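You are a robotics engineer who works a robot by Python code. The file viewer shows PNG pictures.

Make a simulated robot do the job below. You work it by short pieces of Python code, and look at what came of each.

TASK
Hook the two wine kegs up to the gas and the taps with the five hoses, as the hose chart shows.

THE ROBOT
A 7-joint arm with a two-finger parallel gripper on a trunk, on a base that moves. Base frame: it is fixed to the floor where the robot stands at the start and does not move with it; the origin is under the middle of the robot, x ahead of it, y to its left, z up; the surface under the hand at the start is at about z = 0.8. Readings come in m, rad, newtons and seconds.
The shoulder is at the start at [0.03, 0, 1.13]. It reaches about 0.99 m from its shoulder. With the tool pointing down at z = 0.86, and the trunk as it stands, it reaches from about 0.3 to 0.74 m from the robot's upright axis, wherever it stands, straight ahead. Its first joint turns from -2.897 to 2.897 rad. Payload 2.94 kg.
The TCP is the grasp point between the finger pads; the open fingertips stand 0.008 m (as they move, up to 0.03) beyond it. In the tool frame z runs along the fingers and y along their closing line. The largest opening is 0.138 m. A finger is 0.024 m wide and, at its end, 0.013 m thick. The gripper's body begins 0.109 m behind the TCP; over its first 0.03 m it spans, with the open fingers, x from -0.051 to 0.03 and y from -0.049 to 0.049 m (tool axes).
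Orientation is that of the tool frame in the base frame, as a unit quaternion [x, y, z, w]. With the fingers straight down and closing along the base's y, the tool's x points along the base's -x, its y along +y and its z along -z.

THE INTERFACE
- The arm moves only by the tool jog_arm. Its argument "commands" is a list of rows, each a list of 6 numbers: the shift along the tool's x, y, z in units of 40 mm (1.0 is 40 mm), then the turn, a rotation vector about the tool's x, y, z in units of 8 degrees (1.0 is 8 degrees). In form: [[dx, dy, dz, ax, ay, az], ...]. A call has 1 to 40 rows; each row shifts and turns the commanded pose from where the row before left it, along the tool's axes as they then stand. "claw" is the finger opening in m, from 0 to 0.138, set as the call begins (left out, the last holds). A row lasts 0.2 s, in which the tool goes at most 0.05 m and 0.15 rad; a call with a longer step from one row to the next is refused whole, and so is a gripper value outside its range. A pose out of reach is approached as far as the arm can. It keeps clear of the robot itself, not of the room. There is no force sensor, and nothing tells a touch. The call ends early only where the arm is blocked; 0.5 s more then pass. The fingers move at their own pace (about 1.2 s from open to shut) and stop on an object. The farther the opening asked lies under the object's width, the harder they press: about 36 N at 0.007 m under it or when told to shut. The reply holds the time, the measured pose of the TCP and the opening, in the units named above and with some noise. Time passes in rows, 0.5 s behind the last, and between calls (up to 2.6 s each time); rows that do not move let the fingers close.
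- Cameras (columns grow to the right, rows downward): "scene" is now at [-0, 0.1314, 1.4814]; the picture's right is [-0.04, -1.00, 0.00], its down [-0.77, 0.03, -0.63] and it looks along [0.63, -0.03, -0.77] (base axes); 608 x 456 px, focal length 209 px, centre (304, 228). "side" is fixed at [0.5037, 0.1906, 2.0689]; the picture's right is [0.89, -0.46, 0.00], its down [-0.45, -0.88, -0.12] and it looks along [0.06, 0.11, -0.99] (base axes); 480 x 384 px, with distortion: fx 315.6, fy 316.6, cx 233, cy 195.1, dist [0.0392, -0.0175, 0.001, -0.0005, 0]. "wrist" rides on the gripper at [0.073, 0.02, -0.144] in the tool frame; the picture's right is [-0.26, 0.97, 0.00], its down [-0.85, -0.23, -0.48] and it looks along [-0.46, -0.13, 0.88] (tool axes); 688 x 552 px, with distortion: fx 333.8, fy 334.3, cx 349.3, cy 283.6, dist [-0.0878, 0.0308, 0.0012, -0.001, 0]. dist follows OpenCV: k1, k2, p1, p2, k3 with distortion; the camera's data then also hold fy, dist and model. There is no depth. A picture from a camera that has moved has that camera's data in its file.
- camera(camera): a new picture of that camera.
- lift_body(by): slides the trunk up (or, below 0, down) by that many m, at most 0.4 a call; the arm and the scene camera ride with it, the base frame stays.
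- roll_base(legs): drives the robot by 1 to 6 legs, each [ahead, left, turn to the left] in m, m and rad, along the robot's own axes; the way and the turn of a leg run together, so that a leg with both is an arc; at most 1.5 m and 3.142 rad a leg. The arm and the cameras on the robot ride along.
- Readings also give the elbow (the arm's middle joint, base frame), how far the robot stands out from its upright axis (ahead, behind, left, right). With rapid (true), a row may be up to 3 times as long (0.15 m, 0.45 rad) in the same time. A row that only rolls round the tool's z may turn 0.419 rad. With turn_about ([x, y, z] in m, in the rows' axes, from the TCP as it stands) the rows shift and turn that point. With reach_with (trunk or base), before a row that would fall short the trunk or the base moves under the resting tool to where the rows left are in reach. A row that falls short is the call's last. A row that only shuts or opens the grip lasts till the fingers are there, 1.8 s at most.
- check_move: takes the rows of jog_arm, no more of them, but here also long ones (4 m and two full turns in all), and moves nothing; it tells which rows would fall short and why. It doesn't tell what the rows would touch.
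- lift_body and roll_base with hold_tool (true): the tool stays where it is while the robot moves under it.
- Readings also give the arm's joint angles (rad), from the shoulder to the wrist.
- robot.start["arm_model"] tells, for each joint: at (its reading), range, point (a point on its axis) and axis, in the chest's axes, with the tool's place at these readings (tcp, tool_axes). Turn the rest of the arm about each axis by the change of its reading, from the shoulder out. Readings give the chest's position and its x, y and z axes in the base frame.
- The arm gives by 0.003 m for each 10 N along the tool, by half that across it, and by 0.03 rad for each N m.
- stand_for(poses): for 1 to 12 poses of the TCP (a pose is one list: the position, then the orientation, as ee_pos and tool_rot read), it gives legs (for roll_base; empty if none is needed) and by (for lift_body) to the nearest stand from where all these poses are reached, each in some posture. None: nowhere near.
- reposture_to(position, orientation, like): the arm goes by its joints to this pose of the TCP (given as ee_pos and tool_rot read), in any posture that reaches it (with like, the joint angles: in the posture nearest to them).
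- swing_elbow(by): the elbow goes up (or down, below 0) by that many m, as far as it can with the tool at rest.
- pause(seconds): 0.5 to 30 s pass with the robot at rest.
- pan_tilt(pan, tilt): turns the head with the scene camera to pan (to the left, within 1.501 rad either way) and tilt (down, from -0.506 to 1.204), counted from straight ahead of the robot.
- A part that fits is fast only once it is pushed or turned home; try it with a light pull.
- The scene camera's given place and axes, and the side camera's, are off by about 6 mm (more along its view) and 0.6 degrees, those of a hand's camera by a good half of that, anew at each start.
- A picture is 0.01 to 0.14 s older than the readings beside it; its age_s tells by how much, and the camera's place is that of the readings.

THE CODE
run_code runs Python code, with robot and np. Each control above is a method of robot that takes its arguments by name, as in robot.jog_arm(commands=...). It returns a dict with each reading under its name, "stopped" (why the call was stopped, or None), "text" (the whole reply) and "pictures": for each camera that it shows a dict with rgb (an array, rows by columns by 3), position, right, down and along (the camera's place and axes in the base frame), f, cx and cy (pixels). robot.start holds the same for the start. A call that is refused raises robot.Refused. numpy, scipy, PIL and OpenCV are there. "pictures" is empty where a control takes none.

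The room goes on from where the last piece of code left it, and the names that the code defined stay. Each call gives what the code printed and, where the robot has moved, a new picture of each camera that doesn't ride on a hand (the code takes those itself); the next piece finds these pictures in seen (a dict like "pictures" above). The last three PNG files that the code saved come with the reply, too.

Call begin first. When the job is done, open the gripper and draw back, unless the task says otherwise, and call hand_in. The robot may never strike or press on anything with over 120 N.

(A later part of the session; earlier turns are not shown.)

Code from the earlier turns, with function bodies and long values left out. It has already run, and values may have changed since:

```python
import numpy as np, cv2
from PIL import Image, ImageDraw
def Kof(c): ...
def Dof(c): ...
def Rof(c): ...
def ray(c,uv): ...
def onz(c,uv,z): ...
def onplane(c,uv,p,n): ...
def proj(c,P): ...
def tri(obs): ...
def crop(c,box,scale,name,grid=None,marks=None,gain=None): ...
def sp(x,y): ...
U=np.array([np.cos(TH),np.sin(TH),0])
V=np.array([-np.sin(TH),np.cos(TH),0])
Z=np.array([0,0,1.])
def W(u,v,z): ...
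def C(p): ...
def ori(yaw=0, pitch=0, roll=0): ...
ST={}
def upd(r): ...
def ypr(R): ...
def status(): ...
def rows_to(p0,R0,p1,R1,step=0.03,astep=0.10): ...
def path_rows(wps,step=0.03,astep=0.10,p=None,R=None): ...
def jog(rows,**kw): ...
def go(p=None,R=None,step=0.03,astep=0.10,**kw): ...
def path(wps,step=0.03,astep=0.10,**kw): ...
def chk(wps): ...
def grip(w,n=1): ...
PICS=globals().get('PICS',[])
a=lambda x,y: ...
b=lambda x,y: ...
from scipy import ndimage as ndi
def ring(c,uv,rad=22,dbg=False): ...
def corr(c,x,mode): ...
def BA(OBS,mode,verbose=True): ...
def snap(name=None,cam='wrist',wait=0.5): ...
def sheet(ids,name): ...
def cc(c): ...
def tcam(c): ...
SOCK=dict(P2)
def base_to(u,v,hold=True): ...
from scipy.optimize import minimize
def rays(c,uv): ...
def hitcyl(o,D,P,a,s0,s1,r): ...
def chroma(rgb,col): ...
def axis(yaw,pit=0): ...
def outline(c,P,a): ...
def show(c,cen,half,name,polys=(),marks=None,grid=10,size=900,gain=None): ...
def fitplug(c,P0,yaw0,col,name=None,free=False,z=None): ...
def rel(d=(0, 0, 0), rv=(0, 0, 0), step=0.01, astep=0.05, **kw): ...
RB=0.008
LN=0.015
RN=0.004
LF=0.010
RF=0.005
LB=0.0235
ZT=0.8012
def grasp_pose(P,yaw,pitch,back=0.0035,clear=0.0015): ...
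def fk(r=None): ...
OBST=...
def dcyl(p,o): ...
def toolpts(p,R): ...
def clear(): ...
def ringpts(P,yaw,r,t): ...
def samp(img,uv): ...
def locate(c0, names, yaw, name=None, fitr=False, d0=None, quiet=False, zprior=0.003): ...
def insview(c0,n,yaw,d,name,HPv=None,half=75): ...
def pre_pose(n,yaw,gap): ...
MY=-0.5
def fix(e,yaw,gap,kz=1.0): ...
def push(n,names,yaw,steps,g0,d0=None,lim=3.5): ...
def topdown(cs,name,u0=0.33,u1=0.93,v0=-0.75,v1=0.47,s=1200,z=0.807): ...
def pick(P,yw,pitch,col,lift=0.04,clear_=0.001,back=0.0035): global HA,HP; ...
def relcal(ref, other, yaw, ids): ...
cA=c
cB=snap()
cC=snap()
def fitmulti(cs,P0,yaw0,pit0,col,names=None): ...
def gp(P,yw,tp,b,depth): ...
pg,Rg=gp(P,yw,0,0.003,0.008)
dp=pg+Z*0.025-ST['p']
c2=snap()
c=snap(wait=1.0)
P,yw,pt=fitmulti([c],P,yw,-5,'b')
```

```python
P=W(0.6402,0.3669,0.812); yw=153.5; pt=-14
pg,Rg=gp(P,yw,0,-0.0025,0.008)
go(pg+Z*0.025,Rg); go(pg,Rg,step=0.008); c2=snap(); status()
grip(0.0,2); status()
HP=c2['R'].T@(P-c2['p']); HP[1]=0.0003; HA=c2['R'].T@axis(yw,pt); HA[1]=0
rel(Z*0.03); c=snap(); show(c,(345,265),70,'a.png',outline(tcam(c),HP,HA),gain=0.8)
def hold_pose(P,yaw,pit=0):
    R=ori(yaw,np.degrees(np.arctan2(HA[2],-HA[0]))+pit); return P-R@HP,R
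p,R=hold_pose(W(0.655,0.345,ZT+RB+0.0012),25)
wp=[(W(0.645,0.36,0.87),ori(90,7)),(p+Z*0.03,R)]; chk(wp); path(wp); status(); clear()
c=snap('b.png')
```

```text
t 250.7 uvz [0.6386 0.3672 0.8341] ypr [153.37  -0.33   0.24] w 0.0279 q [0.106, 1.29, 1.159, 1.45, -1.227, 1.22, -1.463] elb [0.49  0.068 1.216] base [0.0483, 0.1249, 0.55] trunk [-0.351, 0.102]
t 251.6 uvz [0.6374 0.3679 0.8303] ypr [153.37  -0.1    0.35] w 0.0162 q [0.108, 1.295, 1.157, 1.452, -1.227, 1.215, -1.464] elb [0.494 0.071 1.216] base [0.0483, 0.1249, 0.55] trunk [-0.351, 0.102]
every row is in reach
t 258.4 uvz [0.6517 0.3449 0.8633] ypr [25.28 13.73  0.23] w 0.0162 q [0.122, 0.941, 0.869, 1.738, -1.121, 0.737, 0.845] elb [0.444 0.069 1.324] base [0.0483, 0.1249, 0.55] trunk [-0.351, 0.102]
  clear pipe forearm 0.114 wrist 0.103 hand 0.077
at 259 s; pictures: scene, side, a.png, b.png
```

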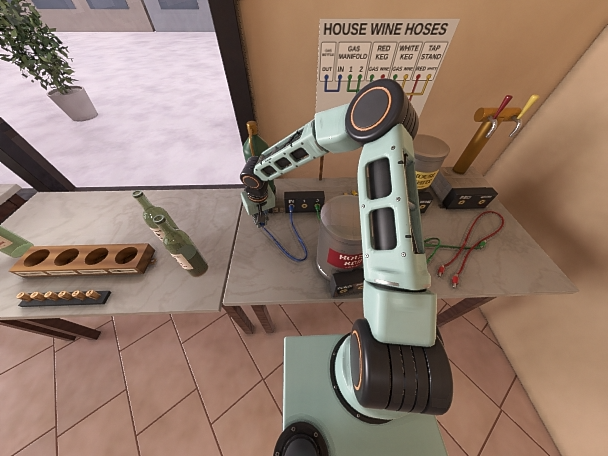

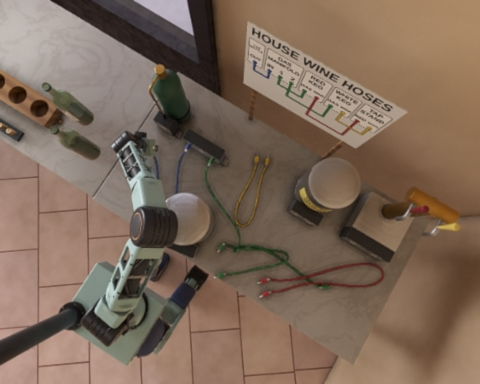

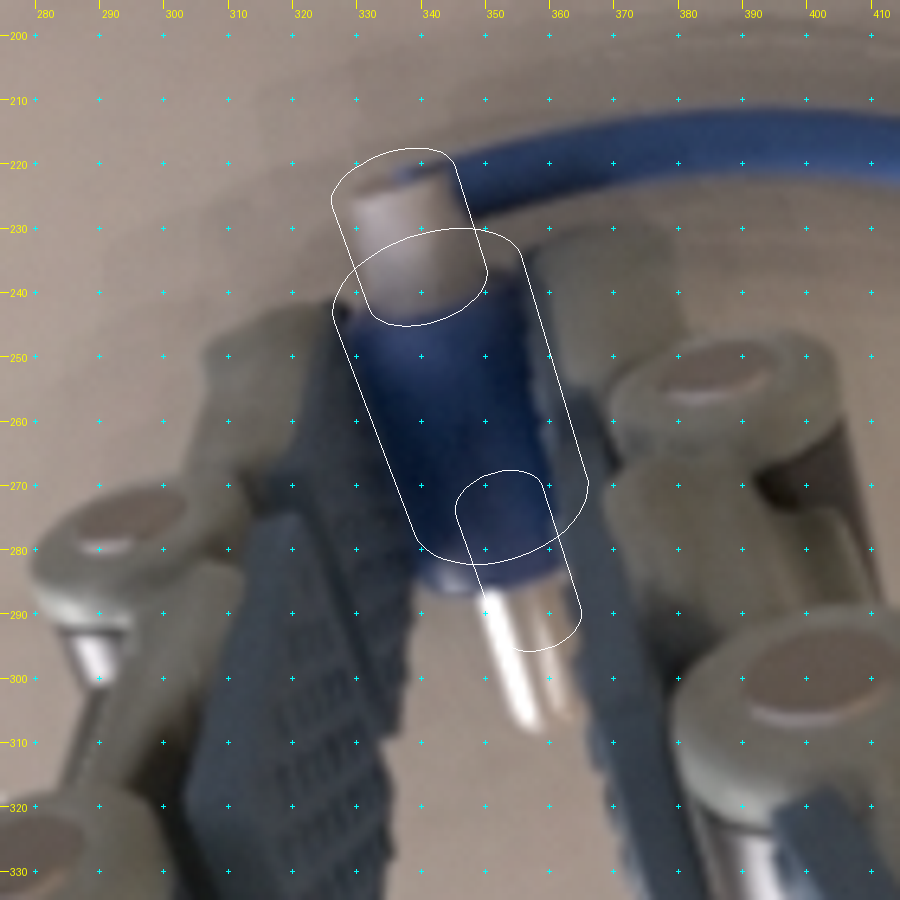

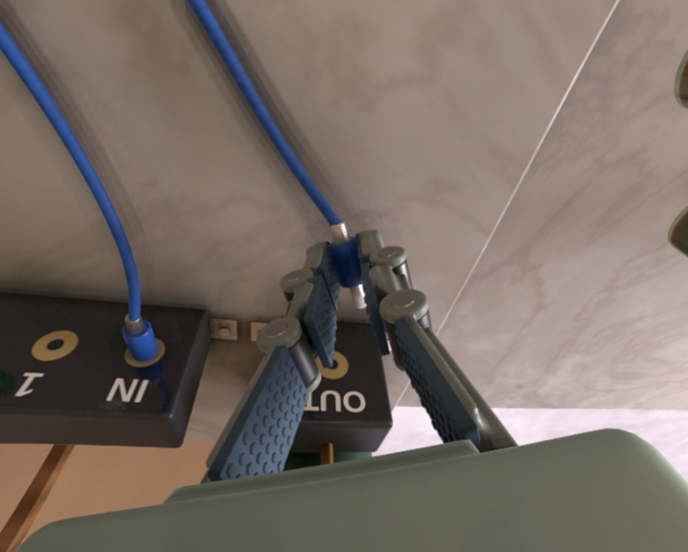

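```python
go(W(0.645,0.36,0.86),ori(38,0)); go(W(0.645,0.36,0.8335),ori(38,0),step=0.008); status()
grip(0.03,2)
rel(Z*0.035); cA=snap(wait=1.0)
P,yw=fitplug(cA,W(0.645,0.36,0.81),38,'b')
go(P+Z*0.065-axis(yw-60)*0.03,ori(yw-60,20),claw=0.06); cB=snap(); status(); clear()
P,yw,pt=fitmulti([cA,cB],P,yw,0,'b','a.png')
```

```text
t 261.4 uvz [0.6457 0.3608 0.8334] ypr [37.74  0.35 -0.1 ] w 0.0162 q [0.035, 1.147, 0.929, 1.449, -1.0, 1.051, 0.452] elb [0.476 0.092 1.261] base [0.0483, 0.1249, 0.55] trunk [-0.351, 0.102]
plug [0.6481 0.3631 0.8092] yaw 48.0 pit 0.0 loss 256.9 in tool [-0.004   0.0005  0.0597]
t 267.4 uvz [0.62   0.3703 0.8731] ypr [-11.67  19.65   0.  ] w 0.0605 q [-0.188, 0.812, 0.66, 1.791, -1.173, 0.784, 1.749] elb [0.411 0.149 1.36 ] base [0.0483, 0.1249, 0.55] trunk [-0.351, 0.102]
  clear bottle forearm 0.072 wrist 0.077 hand 0.078
plug [0.6486 0.3634 0.8085] yaw 49.0 pit -0.8 loss 29.7
at 267 s; pictures: scene, side, a.png
```

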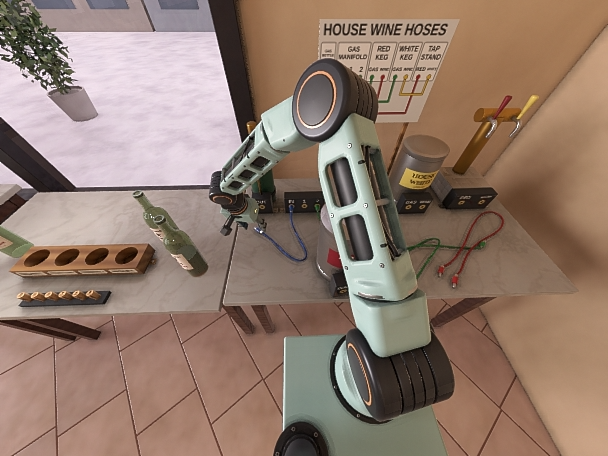

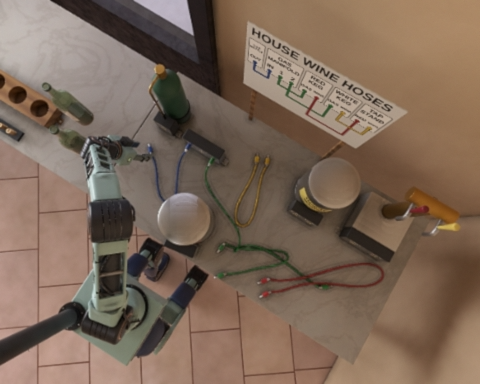

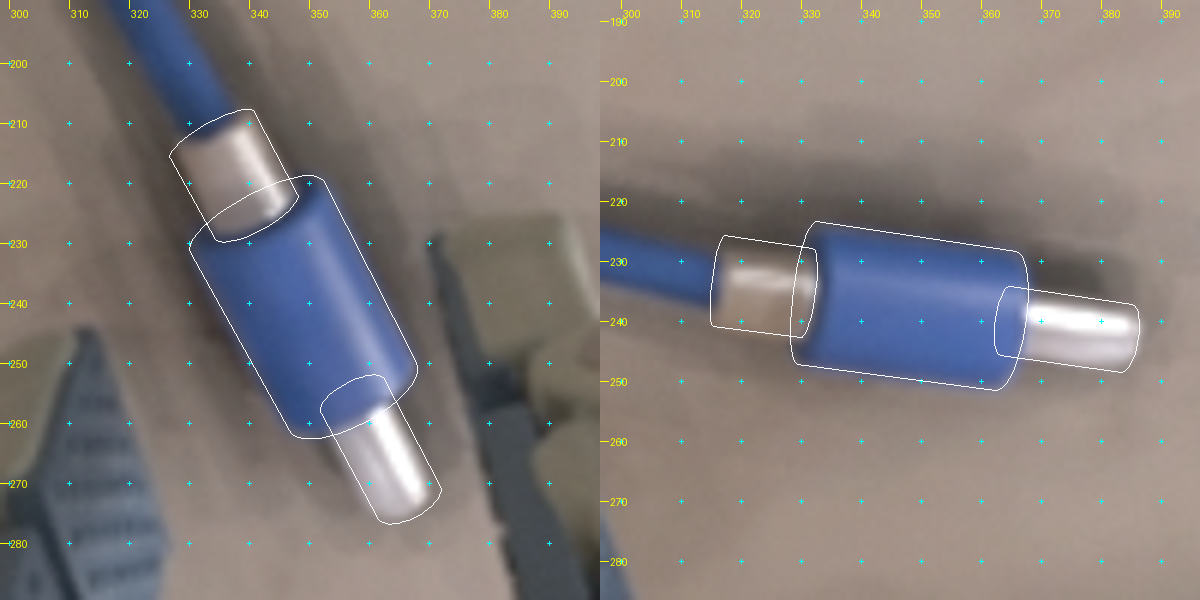

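```python
Pp,e=tri([(cc(PICS[5]),(452,394)),(cc(PICS[7]),(465,329)),(cc(PICS[4]),(409,347)),(cc(PICS[3]),(473,328))]); print('pipe base',C(Pp),e)
for i,uv in [(4,(431,444)),(7,(497,447)),(3,(518,444)),(8,(361,457))]:
    print(C(onplane(cc(PICS[i]),uv,W(0,0.352,0),V)))
ZT=0.8010
P[2]=ZT+RB
pg,Rg=grasp_pose(P,yw,15)
go(pg+Z*0.03,Rg,claw=0.028); c=snap(); P,yw=fitplug(c,P,yw,'b'); clear()
ch=pick(P,yw,15,'b',clear_=0.0005)
```

```text
pipe base [0.7738 0.3537 0.8925] [array([0.7, 0.5]), array([-0.4,  0.4]), array([-0.4, -0.7]), array([ 0.3, -0.1])]
[0.6672 0.352  0.9932]
[0.7712 0.352  0.9844]
[0.759  0.352  1.0092]
[0.7767 0.352  0.9973]
plug [0.6494 0.3638 0.809 ] yaw 47.1 pit 0.0 loss 358.0 in tool [0.0036 0.0003 0.0563]
  clear pipe forearm 0.118 wrist 0.108 hand 0.068
t 272.2 uvz [0.6412 0.356  0.8326] ypr [47.29 14.7  -0.08] w 0.0283 q [0.164, 1.03, 0.895, 1.751, -1.168, 0.665, 0.469] elb [0.459 0.051 1.296] base [0.0483, 0.1249, 0.55] trunk [-0.351, 0.102]
plug [0.6497 0.3644 0.809 ] yaw 47.7 pit 0.0 loss 888.9 in tool [-0.0055 -0.0006  0.0258]
t 273.3 uvz [0.6402 0.3573 0.8297] ypr [47.29 14.7  -0.08] w 0.0161 q [0.162, 1.03, 0.894, 1.751, -1.169, 0.663, 0.471] elb [0.462 0.052 1.297] base [0.0483, 0.1249, 0.55] trunk [-0.351, 0.102]
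t 275.0 uvz [0.6407 0.3535 0.8711] ypr [47.29 14.7  -0.08] w 0.0161 q [0.213, 0.977, 0.972, 1.761, -1.107, 0.731, 0.426] elb [0.45  0.038 1.317] base [0.0483, 0.1249, 0.55] trunk [-0.351, 0.102]
z readings [0.8326 0.8326 0.8297 0.8314] HP [-0.0055  0.0003  0.0258] HA [-0.9673  0.      0.2538]
at 275 s; pictures: scene, side, a.png, b.png
```

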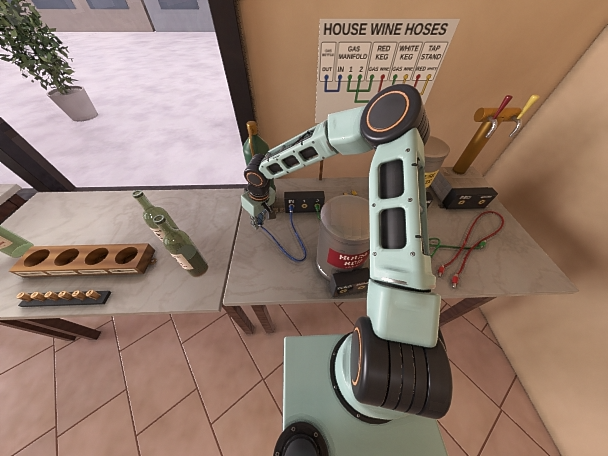

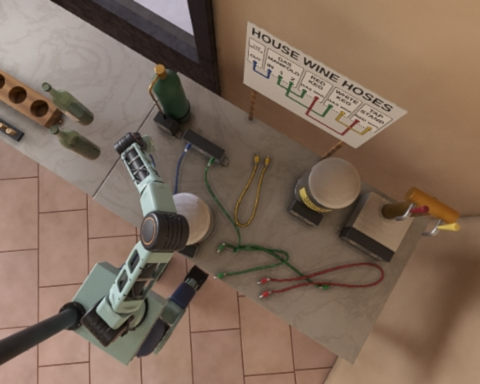

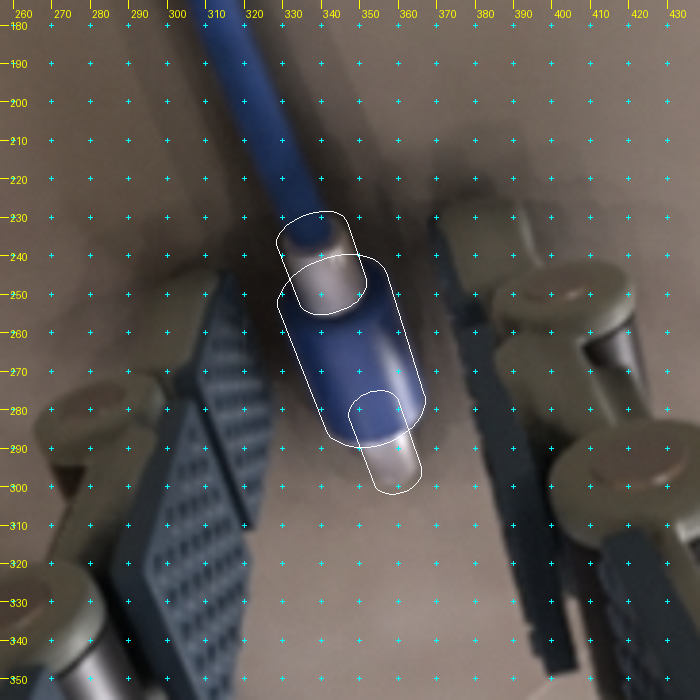

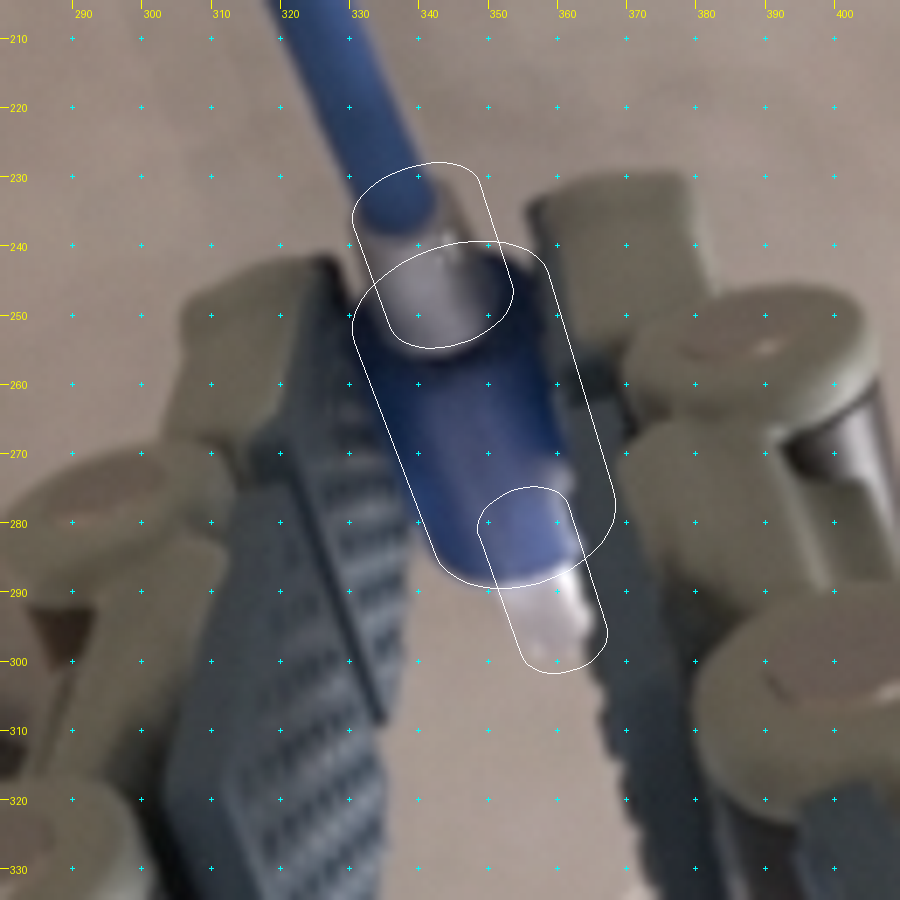

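```python
def adjHP(dz):
    # the hand was really dz higher at the pick than the reading used
    global HP
    T=tcam(PICS[-1]); r=HP-T['position']; r/=np.linalg.norm(r); down=np.array([HA[2],0,-HA[0]])
    HP=HP+r*dz/(r@down); HP[1]=0.0003; print('HP',HP)
adjHP(-0.0013); OBST['pipe']=[0.773,0.353,0.005,1.14]
p,R=pre_pose('OUT',MY,0.014); print(C(p))
path([(p-U*0.02+Z*0.005,R),(p,R)],step=0.012); status(); clear()
c=snap('c.png'); d=locate(c,['OUT','IN','1'],MY); e=insview(c,'OUT',MY,d,None)
fix(e,MY,0.003); status()
c=snap(); d=locate(c,['OUT','IN','1'],MY); e=insview(c,'OUT',MY,d,'a.png')
if abs(e[1])<0.001 and abs(e[2])<0.0013:
    rel(axis(MY+90)*e[1]*0.7)
    c,e,cmd=push('OUT',['OUT','IN','1'],MY,[5,4,3],e[0]*1e3)
```

```text
HP [-0.0048  0.0003  0.0243]
[0.6938 0.3516 0.8688]
t 277.7 uvz [0.6943 0.3529 0.8682] ypr [-0.77 14.61  0.22] w 0.0161 q [-0.038, 0.956, 0.74, 1.546, -1.045, 0.826, 1.22] elb [0.449 0.11  1.318] base [0.0483, 0.1249, 0.55] trunk [-0.351, 0.102]
  clear gas forearm 0.104 wrist 0.092 hand 0.068
  clear pipe forearm 0.088 wrist 0.076 hand 0.052
locate d(uvz mm) [ 0.95  0.19 -0.57] r 0.01210 n {'OUT': 38, 'IN': 42, '1': 72} rms 0.18
socket - tip (ahead,left,up) mm [14.78 -1.13 -0.01] plug yaw -0.63 pitch -0.08
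t 279.2 uvz [0.7048 0.3521 0.8702] ypr [-0.63 14.62  0.21] w 0.0161 q [-0.038, 0.977, 0.74, 1.499, -1.035, 0.841, 1.182] elb [0.453 0.111 1.312] base [0.0483, 0.1249, 0.55] trunk [-0.351, 0.102]
locate d(uvz mm) [-0.61 -0.11  0.89] r 0.01210 n {'OUT': 33, 'IN': 40, '1': 72} rms 0.16
socket - tip (ahead,left,up) mm [ 2.33 -0.66 -0.35] plug yaw -0.63 pitch -0.08
cmd gap -2.7 [0.7104 0.3511 0.8697] [-0.77 14.61  0.22] socket - tip (ahead,left,up) mm [-3.01 -0.36 -0.39] plug yaw -0.77 pitch -0.09
cmd gap -6.7 [0.7126 0.3515 0.8701] [-0.79 14.58  0.12] socket - tip (ahead,left,up) mm [-5.28 -0.02 -0.62] plug yaw -0.79 pitch -0.12
cmd gap -9.7 [0.7147 0.3525 0.8693] [-0.8  14.44  0.04] socket - tip (ahead,left,up) mm [-7.12 -0.07 -0.11] plug yaw -0.80 pitch -0.26
at 284 s; pictures: scene, side, c.png, a.png, b.png
```

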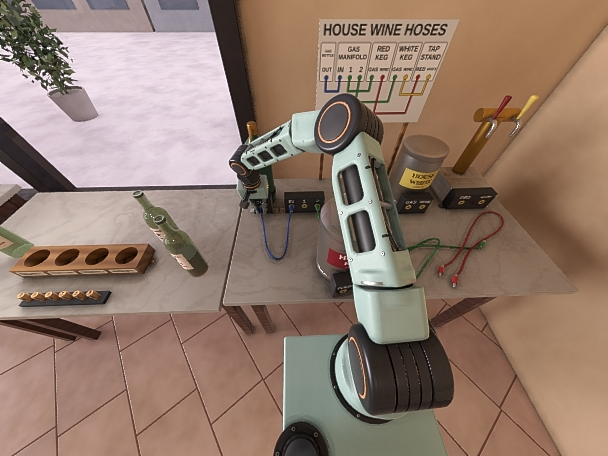

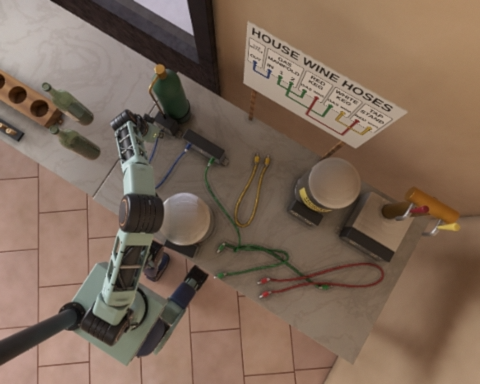

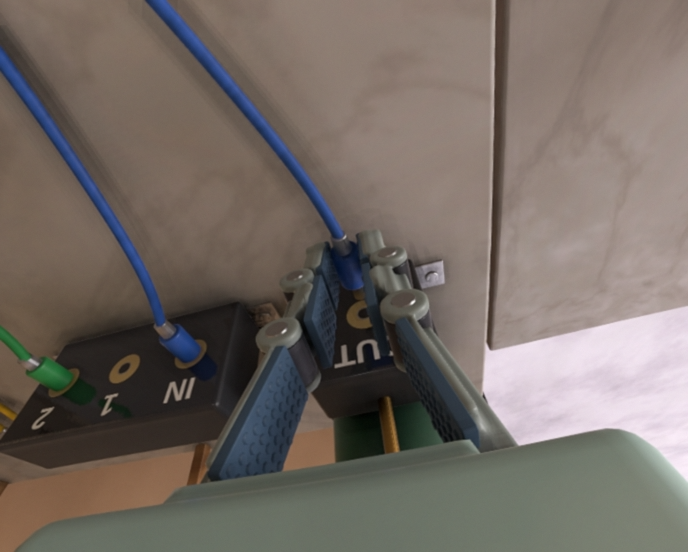

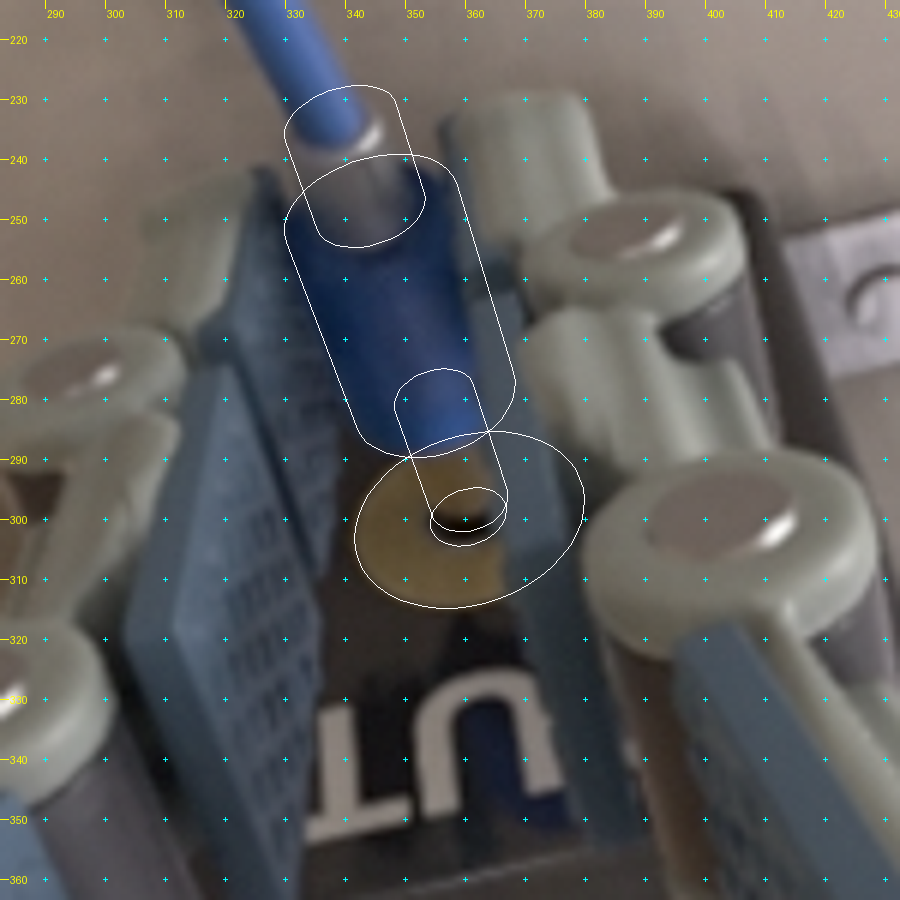

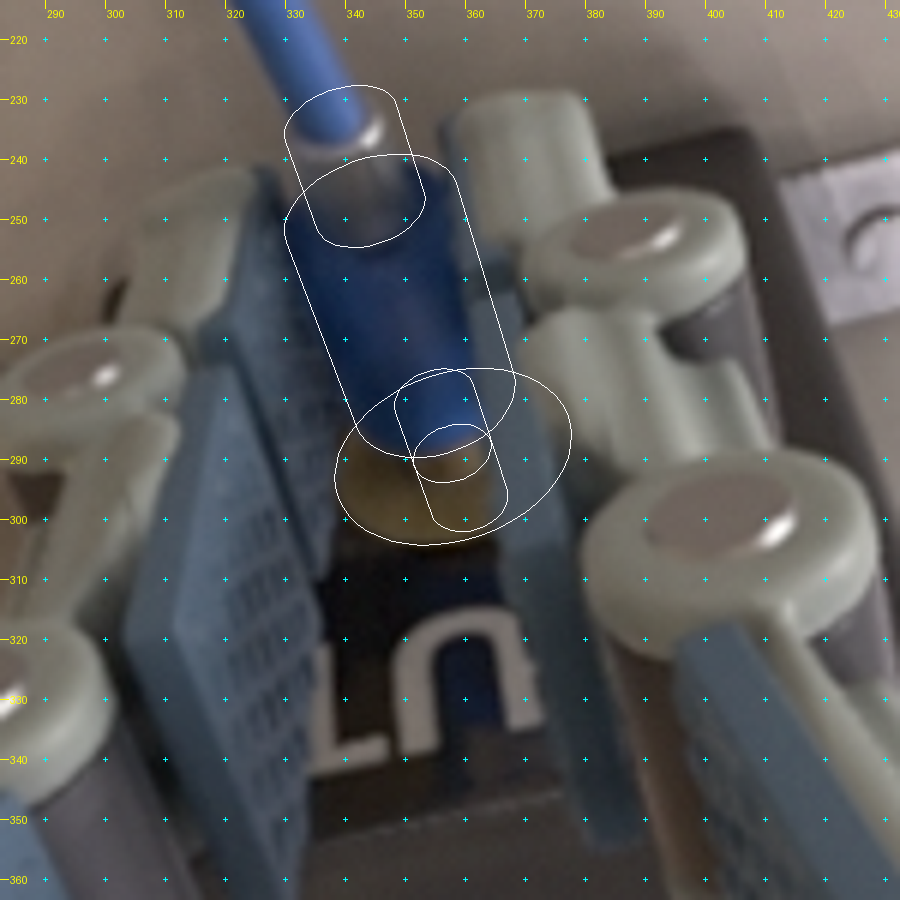

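```python
def push(n,names,yaw,steps,g0,d0=None,lim=3.5,dz=0.0):
    cmd=g0
    for s in steps:
        rel((axis(yaw)+Z*dz)*s*1e-3,step=0.002); cmd-=s
        c=snap(); d=locate(c,names,yaw,quiet=True,d0=d0); print('cmd %.1f'%cmd,C(ST['p']),ypr(ST['R']).round(2),'d',(C(d)*1e3).round(1),end=' '); e=insview(c,n,yaw,d,'b.png')
        if e[0]*1e3-cmd>lim: break
    return c,e,cmd
c,e,cmd=push('OUT',['OUT','IN','1'],MY,[3,3,2,2,2,1.5,1.5],cmd,lim=10.5,dz=-0.12)
```

```text
cmd -12.7 [0.7171 0.351  0.8688] [-0.78 14.36  0.18] d [-0.4 -0.8 -0.3] socket - tip (ahead,left,up) mm [-9.55 -0.21 -0.12] plug yaw -0.78 pitch -0.34
cmd -15.7 [0.7179 0.352  0.87  ] [-0.66 14.14  0.22] d [0.3 0.1 0.6] socket - tip (ahead,left,up) mm [-9.61 -0.47 -0.23] plug yaw -0.66 pitch -0.57
cmd -17.7 [0.7198 0.3518 0.868 ] [-0.69 13.96  0.04] d [-0.   0.2 -0.3] socket - tip (ahead,left,up) mm [-11.76  -0.13   0.94] plug yaw -0.69 pitch -0.74
cmd -19.7 [0.7215 0.3511 0.8672] [-0.68 13.86  0.07] d [ 1.  -0.6 -1.2] socket - tip (ahead,left,up) mm [-12.41  -0.26   0.91] plug yaw -0.68 pitch -0.85
cmd -21.7 [0.7233 0.3518 0.8691] [-0.66 14.14  0.22] d [-0.2 -0.1  0.5] socket - tip (ahead,left,up) mm [-15.53  -0.47   0.58] plug yaw -0.66 pitch -0.57
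cmd -23.2 [0.7254 0.352  0.8676] [-0.69 13.96  0.04] d [ 0.7  0.3 -0.5] socket - tip (ahead,left,up) mm [-16.61  -0.26   1.17] plug yaw -0.69 pitch -0.74
cmd -24.7 [0.7255 0.3522 0.8677] [-0.83 13.71  0.  ] d [ 0.6  0.2 -0.8] socket - tip (ahead,left,up) mm [-16.66  -0.42   0.93] plug yaw -0.83 pitch -1.00
at 291 s; pictures: scene, side, b.png
```

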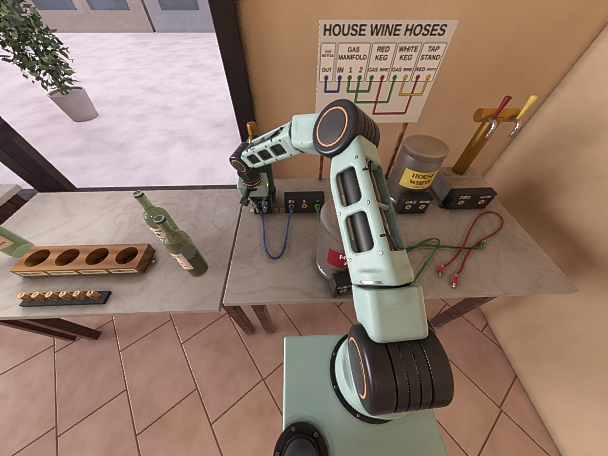

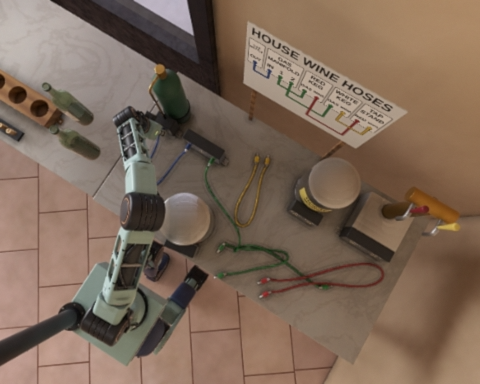

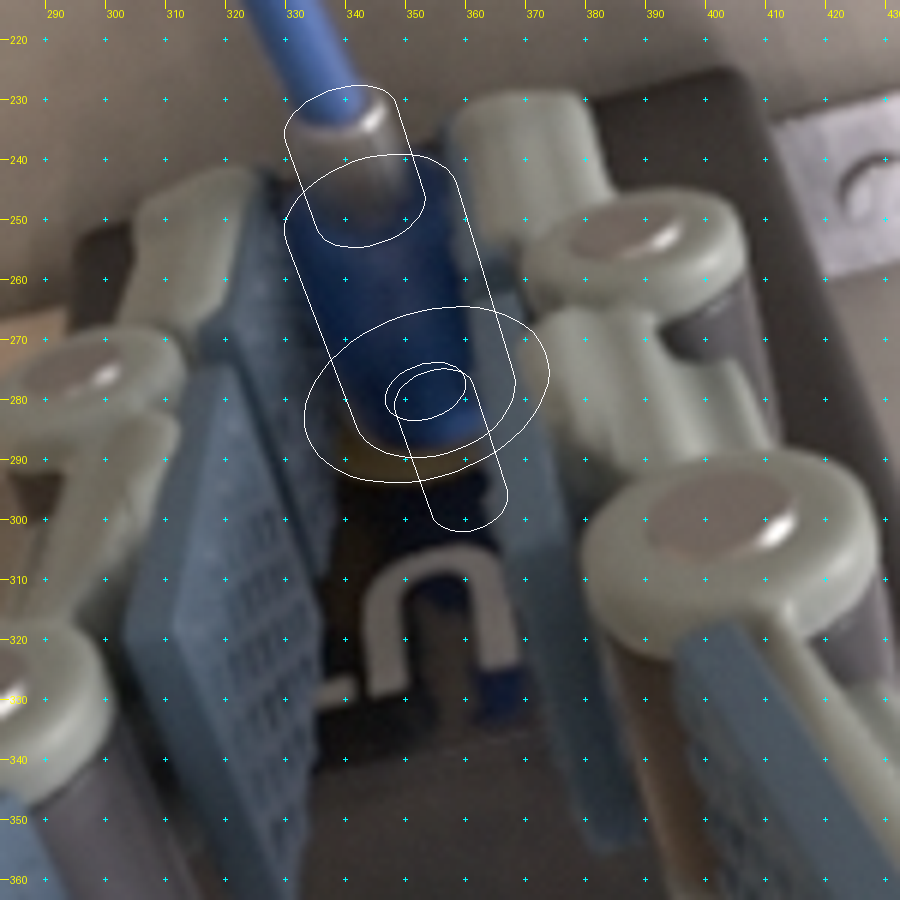

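```python
c,e,cmd=push('OUT',['OUT','IN','1'],MY,[1.5,-8.5,-4],cmd,lim=20,dz=-0.12)
rel(axis(MY)*0.004,step=0.002)
grip(0.032,2)
rel(Z*0.06-U*0.012,step=0.015); status()
c=snap(); show(c,proj(cc(c),SOCK['OUT']-U*0.02),70,'a.png',gain=0.8)
wp=[(W(0.64,0.30,1.14),ori(0,5)),(W(0.55,-0.10,1.14),ori(0,0))]; chk(wp); path(wp); status()
base_to(0.02,-0.15)
grip(0.138)
go(W(0.45,-0.28,1.00),ori(0,0)); status(); clear()
c=snap('c.png'); topdown([c],'b.png',u0=0.30,u1=0.75,v1=0.15,s=1700)
```

```text
cmd -26.2 [0.7257 0.3522 0.8675] [-0.69 13.72 -0.01] d [ 1.   0.2 -0.8] socket - tip (ahead,left,up) mm [-16.5   -0.49   1.12] plug yaw -0.69 pitch -0.99
cmd -17.7 [0.7254 0.352  0.8671] [-0.61 14.43  0.38] d [ 1.1 -0.  -1.4] socket - tip (ahead,left,up) mm [-16.4   -0.81   0.51] plug yaw -0.61 pitch -0.27
cmd -13.7 [0.7242 0.3517 0.8673] [-0.75 14.73  0.19] d [-0.2 -0.1 -0.4] socket - tip (ahead,left,up) mm [-16.58  -0.4    1.09] plug yaw -0.75 pitch 0.03
t 298.1 uvz [0.7113 0.3521 0.9281] ypr [-0.9  14.58  0.13] w 0.0314 q [-0.005, 0.911, 0.815, 1.457, -0.965, 0.951, 1.105] elb [0.439 0.105 1.332] base [0.0483, 0.1249, 0.55] trunk [-0.351, 0.102]
every row is in reach
t 303.4 uvz [ 0.5523 -0.1005  1.1404] ypr [0.37 0.1  0.33] w 0.0314 q [1.379, 0.44, 1.279, 1.662, -0.424, 1.361, -0.051] elb [ 0.205 -0.072  1.455] base [0.0483, 0.1249, 0.55] trunk [-0.351, 0.102]
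t 308.7 uvz [ 0.554  -0.0971  1.1382] ypr [0.26 0.17 0.19] w 0.0314 q [0.651, 0.562, 1.138, 1.464, -0.51, 1.433, 0.482] elb [ 0.237 -0.246  1.427] base [0.0994, -0.1096, 0.552] trunk [-0.351, 0.103]
base uv [ 0.0265 -0.1456  0.    ] [0.58, 0.283, 0.283, 0.283]
t 312.3 uvz [ 0.4497 -0.2805  0.9994] ypr [-0.21  0.25  0.05] w 0.138 q [1.25, 0.497, 1.14, 2.005, -0.548, 0.984, 0.159] elb [ 0.14  -0.311  1.44 ] base [0.0994, -0.1095, 0.552] trunk [-0.351, 0.103]
at 313 s; pictures: scene, side, a.png, c.png, b.png
```

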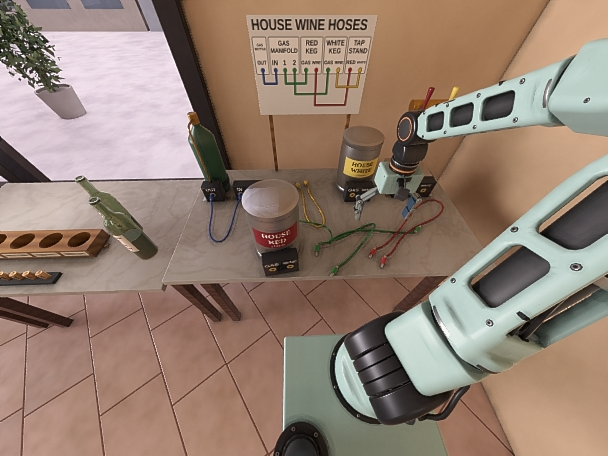

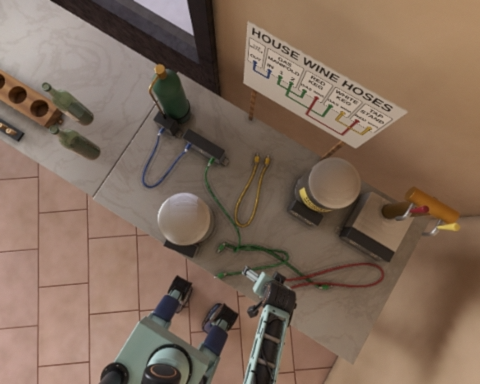

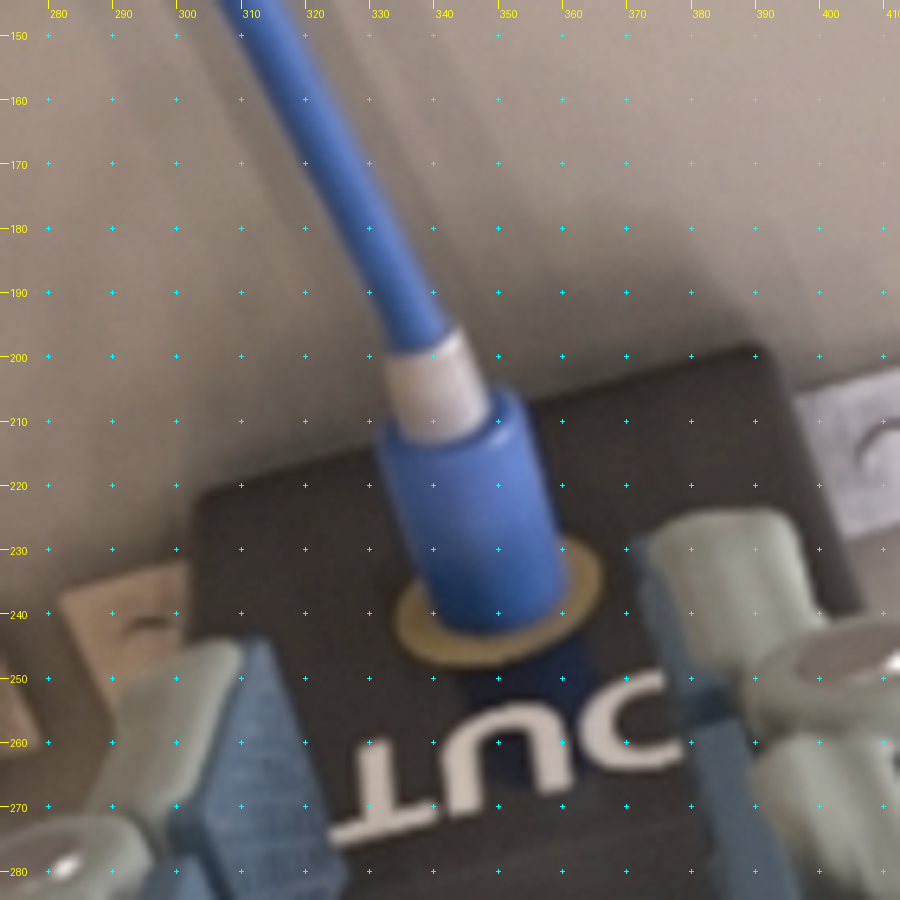

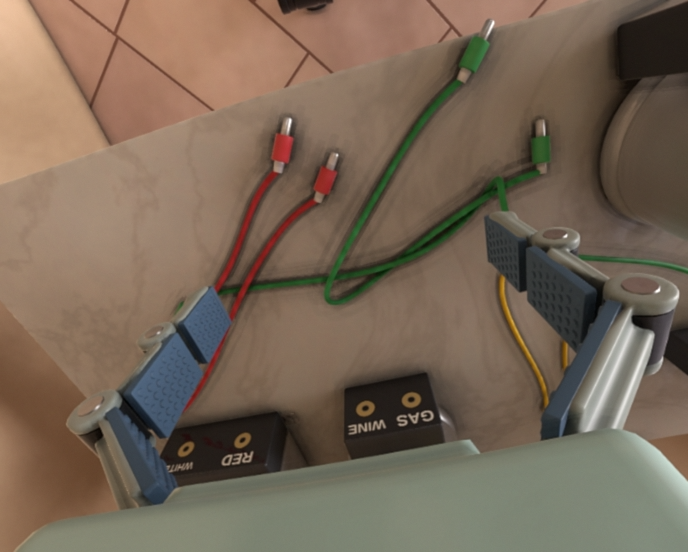

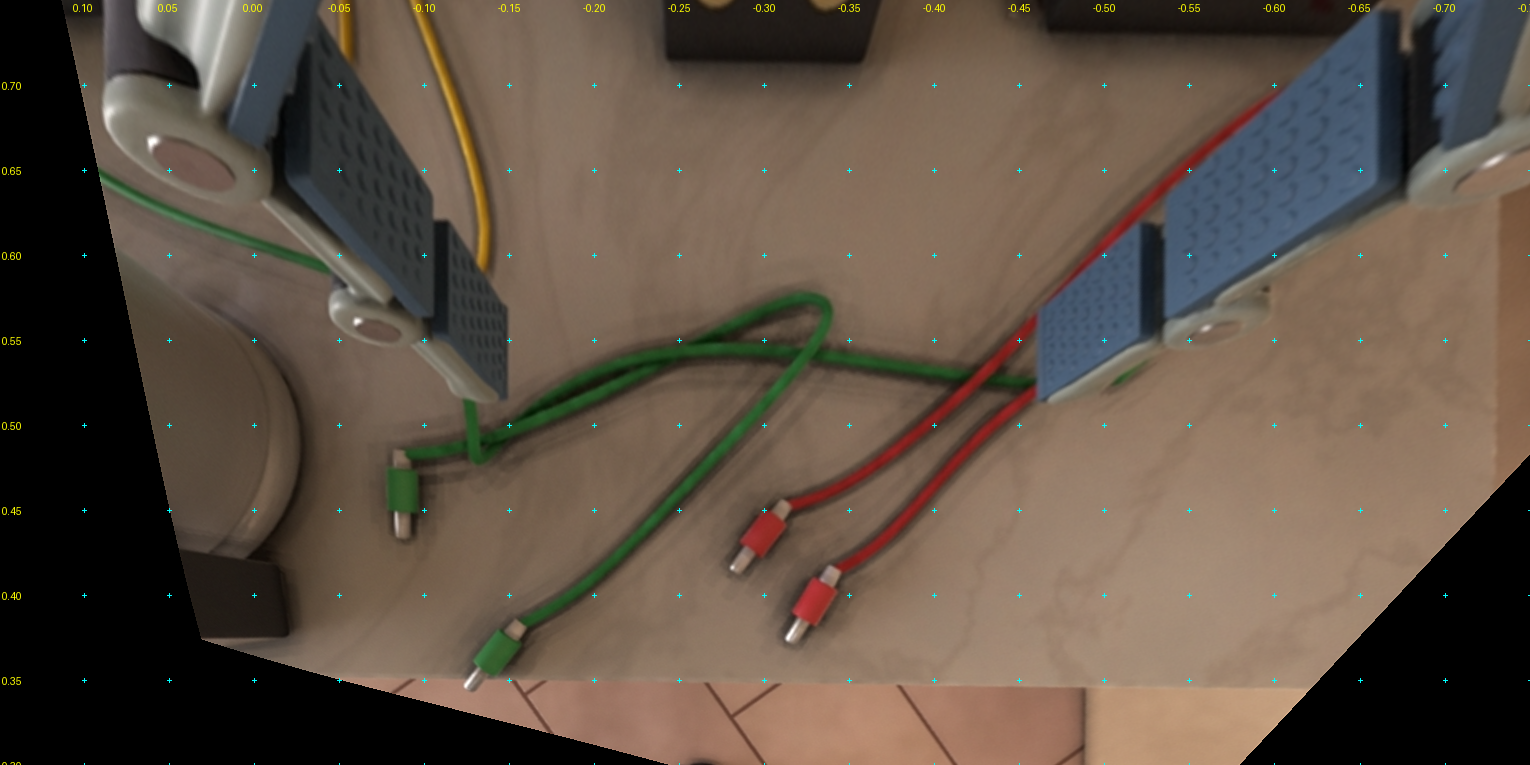

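```python
P,yw=fitplug(c,onz(cc(c),(475,52),0.809),135,'g')
pg,Rg=grasp_pose(P,yw,0)
wp=[(W(0.41,-0.20,0.96),ori(70,0)),(pg+Z*0.08,Rg),(pg+Z*0.04,Rg)]; chk(wp); path(wp,claw=0.03); status(); clear()
cA=snap(); P,yw,pt=fitmulti([c,cA],P,yw,0,'g','a.png')
```

```text
plug [ 0.3664 -0.1434  0.809 ] yaw 140.9 pit 0.0 loss 20.3 in tool [0.0844 0.1369 0.1899]
every row is in reach
t 318.8 uvz [ 0.368  -0.1443  0.8709] ypr [141.11   0.21   0.24] w 0.0302 q [1.101, 0.937, 1.323, 2.419, -1.264, 0.96, -1.333] elb [ 0.215 -0.394  1.336] base [0.0994, -0.1096, 0.552] trunk [-0.351, 0.103]
plug [ 0.3663 -0.145   0.8122] yaw 140.7 pit 1.3 loss 34.8
at 319 s; pictures: scene, side, a.png
```

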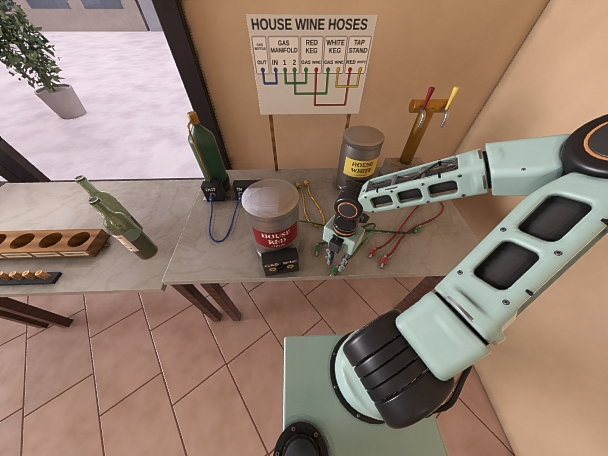

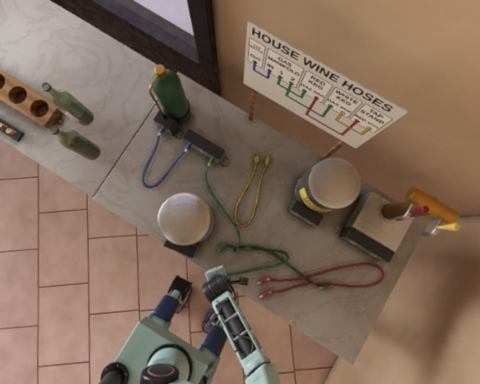

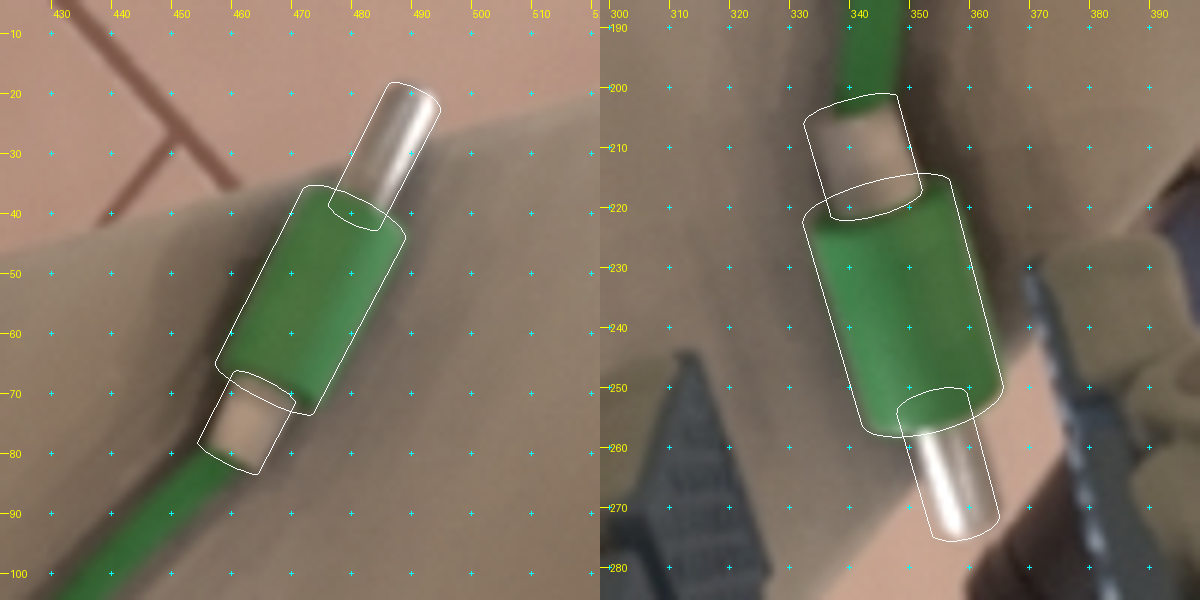

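```python
def pick(P,yw,pitch,col,lift=0.04,clear_=0.001,back=0.0035):
    global HP,HA
    pg,Rg=grasp_pose(P,yw,pitch,back=back,clear=clear_)
    go(pg,Rg,step=0.008); c=snap(); zs=[ST['p'][2]]; status()
    P,yw=fitplug(c,P,yw,col,'a.png',z=P[2])
    grip(0.0,2); zs.append(ST['p'][2]); status()
    HP=c['R'].T@(P-c['p']); HP[1]=0.0003; HA=c['R'].T@axis(yw); HA[1]=0; HA/=np.linalg.norm(HA)
    rel(Z*lift/2,step=0.01); zs.append(ST['p'][2]-lift/2)
    rel(Z*lift/2,step=0.01); zs.append(ST['p'][2]-lift); ch=snap(); status()
    print('z readings',np.round(zs,4),'HA',HA); adjHP(np.mean(zs)-zs[0])
    show(ch,(345,270),65,'b.png',outline(tcam(ch),HP,HA),gain=0.8)
    return ch
P,yw=fitplug(cA,P,yw,'g')
ch=pick(P,yw,0,'g',clear_=0.0012)
wp=[(W(0.45,-0.25,0.98),ori(80,0)),(W(0.56,-0.38,1.08),ori(10,0))]; chk(wp); path(wp,step=0.015); status(); clear()
c=snap('c.png')
```

```text
plug [ 0.3655 -0.1443  0.809 ] yaw 140.1 pit 0.0 loss 132.5 in tool [-0.0019  0.0014  0.0618]
t 321.2 uvz [ 0.3677 -0.147   0.8309] ypr [140.08  -0.11  -0.01] w 0.0302 q [1.035, 0.995, 1.189, 2.423, -1.415, 0.906, -1.232] elb [ 0.238 -0.396  1.317] base [0.0994, -0.1096, 0.552] trunk [-0.351, 0.103]
plug [ 0.3651 -0.1447  0.809 ] yaw 139.9 pit 0.0 loss 260.5 in tool [-0.0035 -0.0001  0.0219]
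t 322.2 uvz [ 0.3677 -0.147   0.8309] ypr [140.08  -0.11  -0.01] w 0.016 q [1.035, 0.995, 1.189, 2.423, -1.415, 0.908, -1.232] elb [ 0.238 -0.396  1.317] base [0.0994, -0.1096, 0.552] trunk [-0.351, 0.103]
t 324.5 uvz [ 0.3679 -0.1491  0.8707] ypr [140.08  -0.11  -0.01] w 0.016 q [1.114, 0.934, 1.319, 2.423, -1.274, 0.953, -1.321] elb [ 0.213 -0.396  1.337] base [0.0994, -0.1096, 0.552] trunk [-0.351, 0.103]
z readings [0.8309 0.8309 0.8304 0.8308] HA [-1.     0.    -0.002]
HP [-0.0034  0.0003  0.0217]
every row is in reach
t 330.1 uvz [ 0.5607 -0.38    1.0787] ypr [10.19 -0.07  0.15] w 0.016 q [1.028, 0.754, 1.042, 1.332, -0.639, 1.408, -0.201] elb [ 0.209 -0.354  1.378] base [0.0995, -0.1096, 0.552] trunk [-0.351, 0.103]
at 331 s; pictures: scene, side, a.png, b.png, c.png
```

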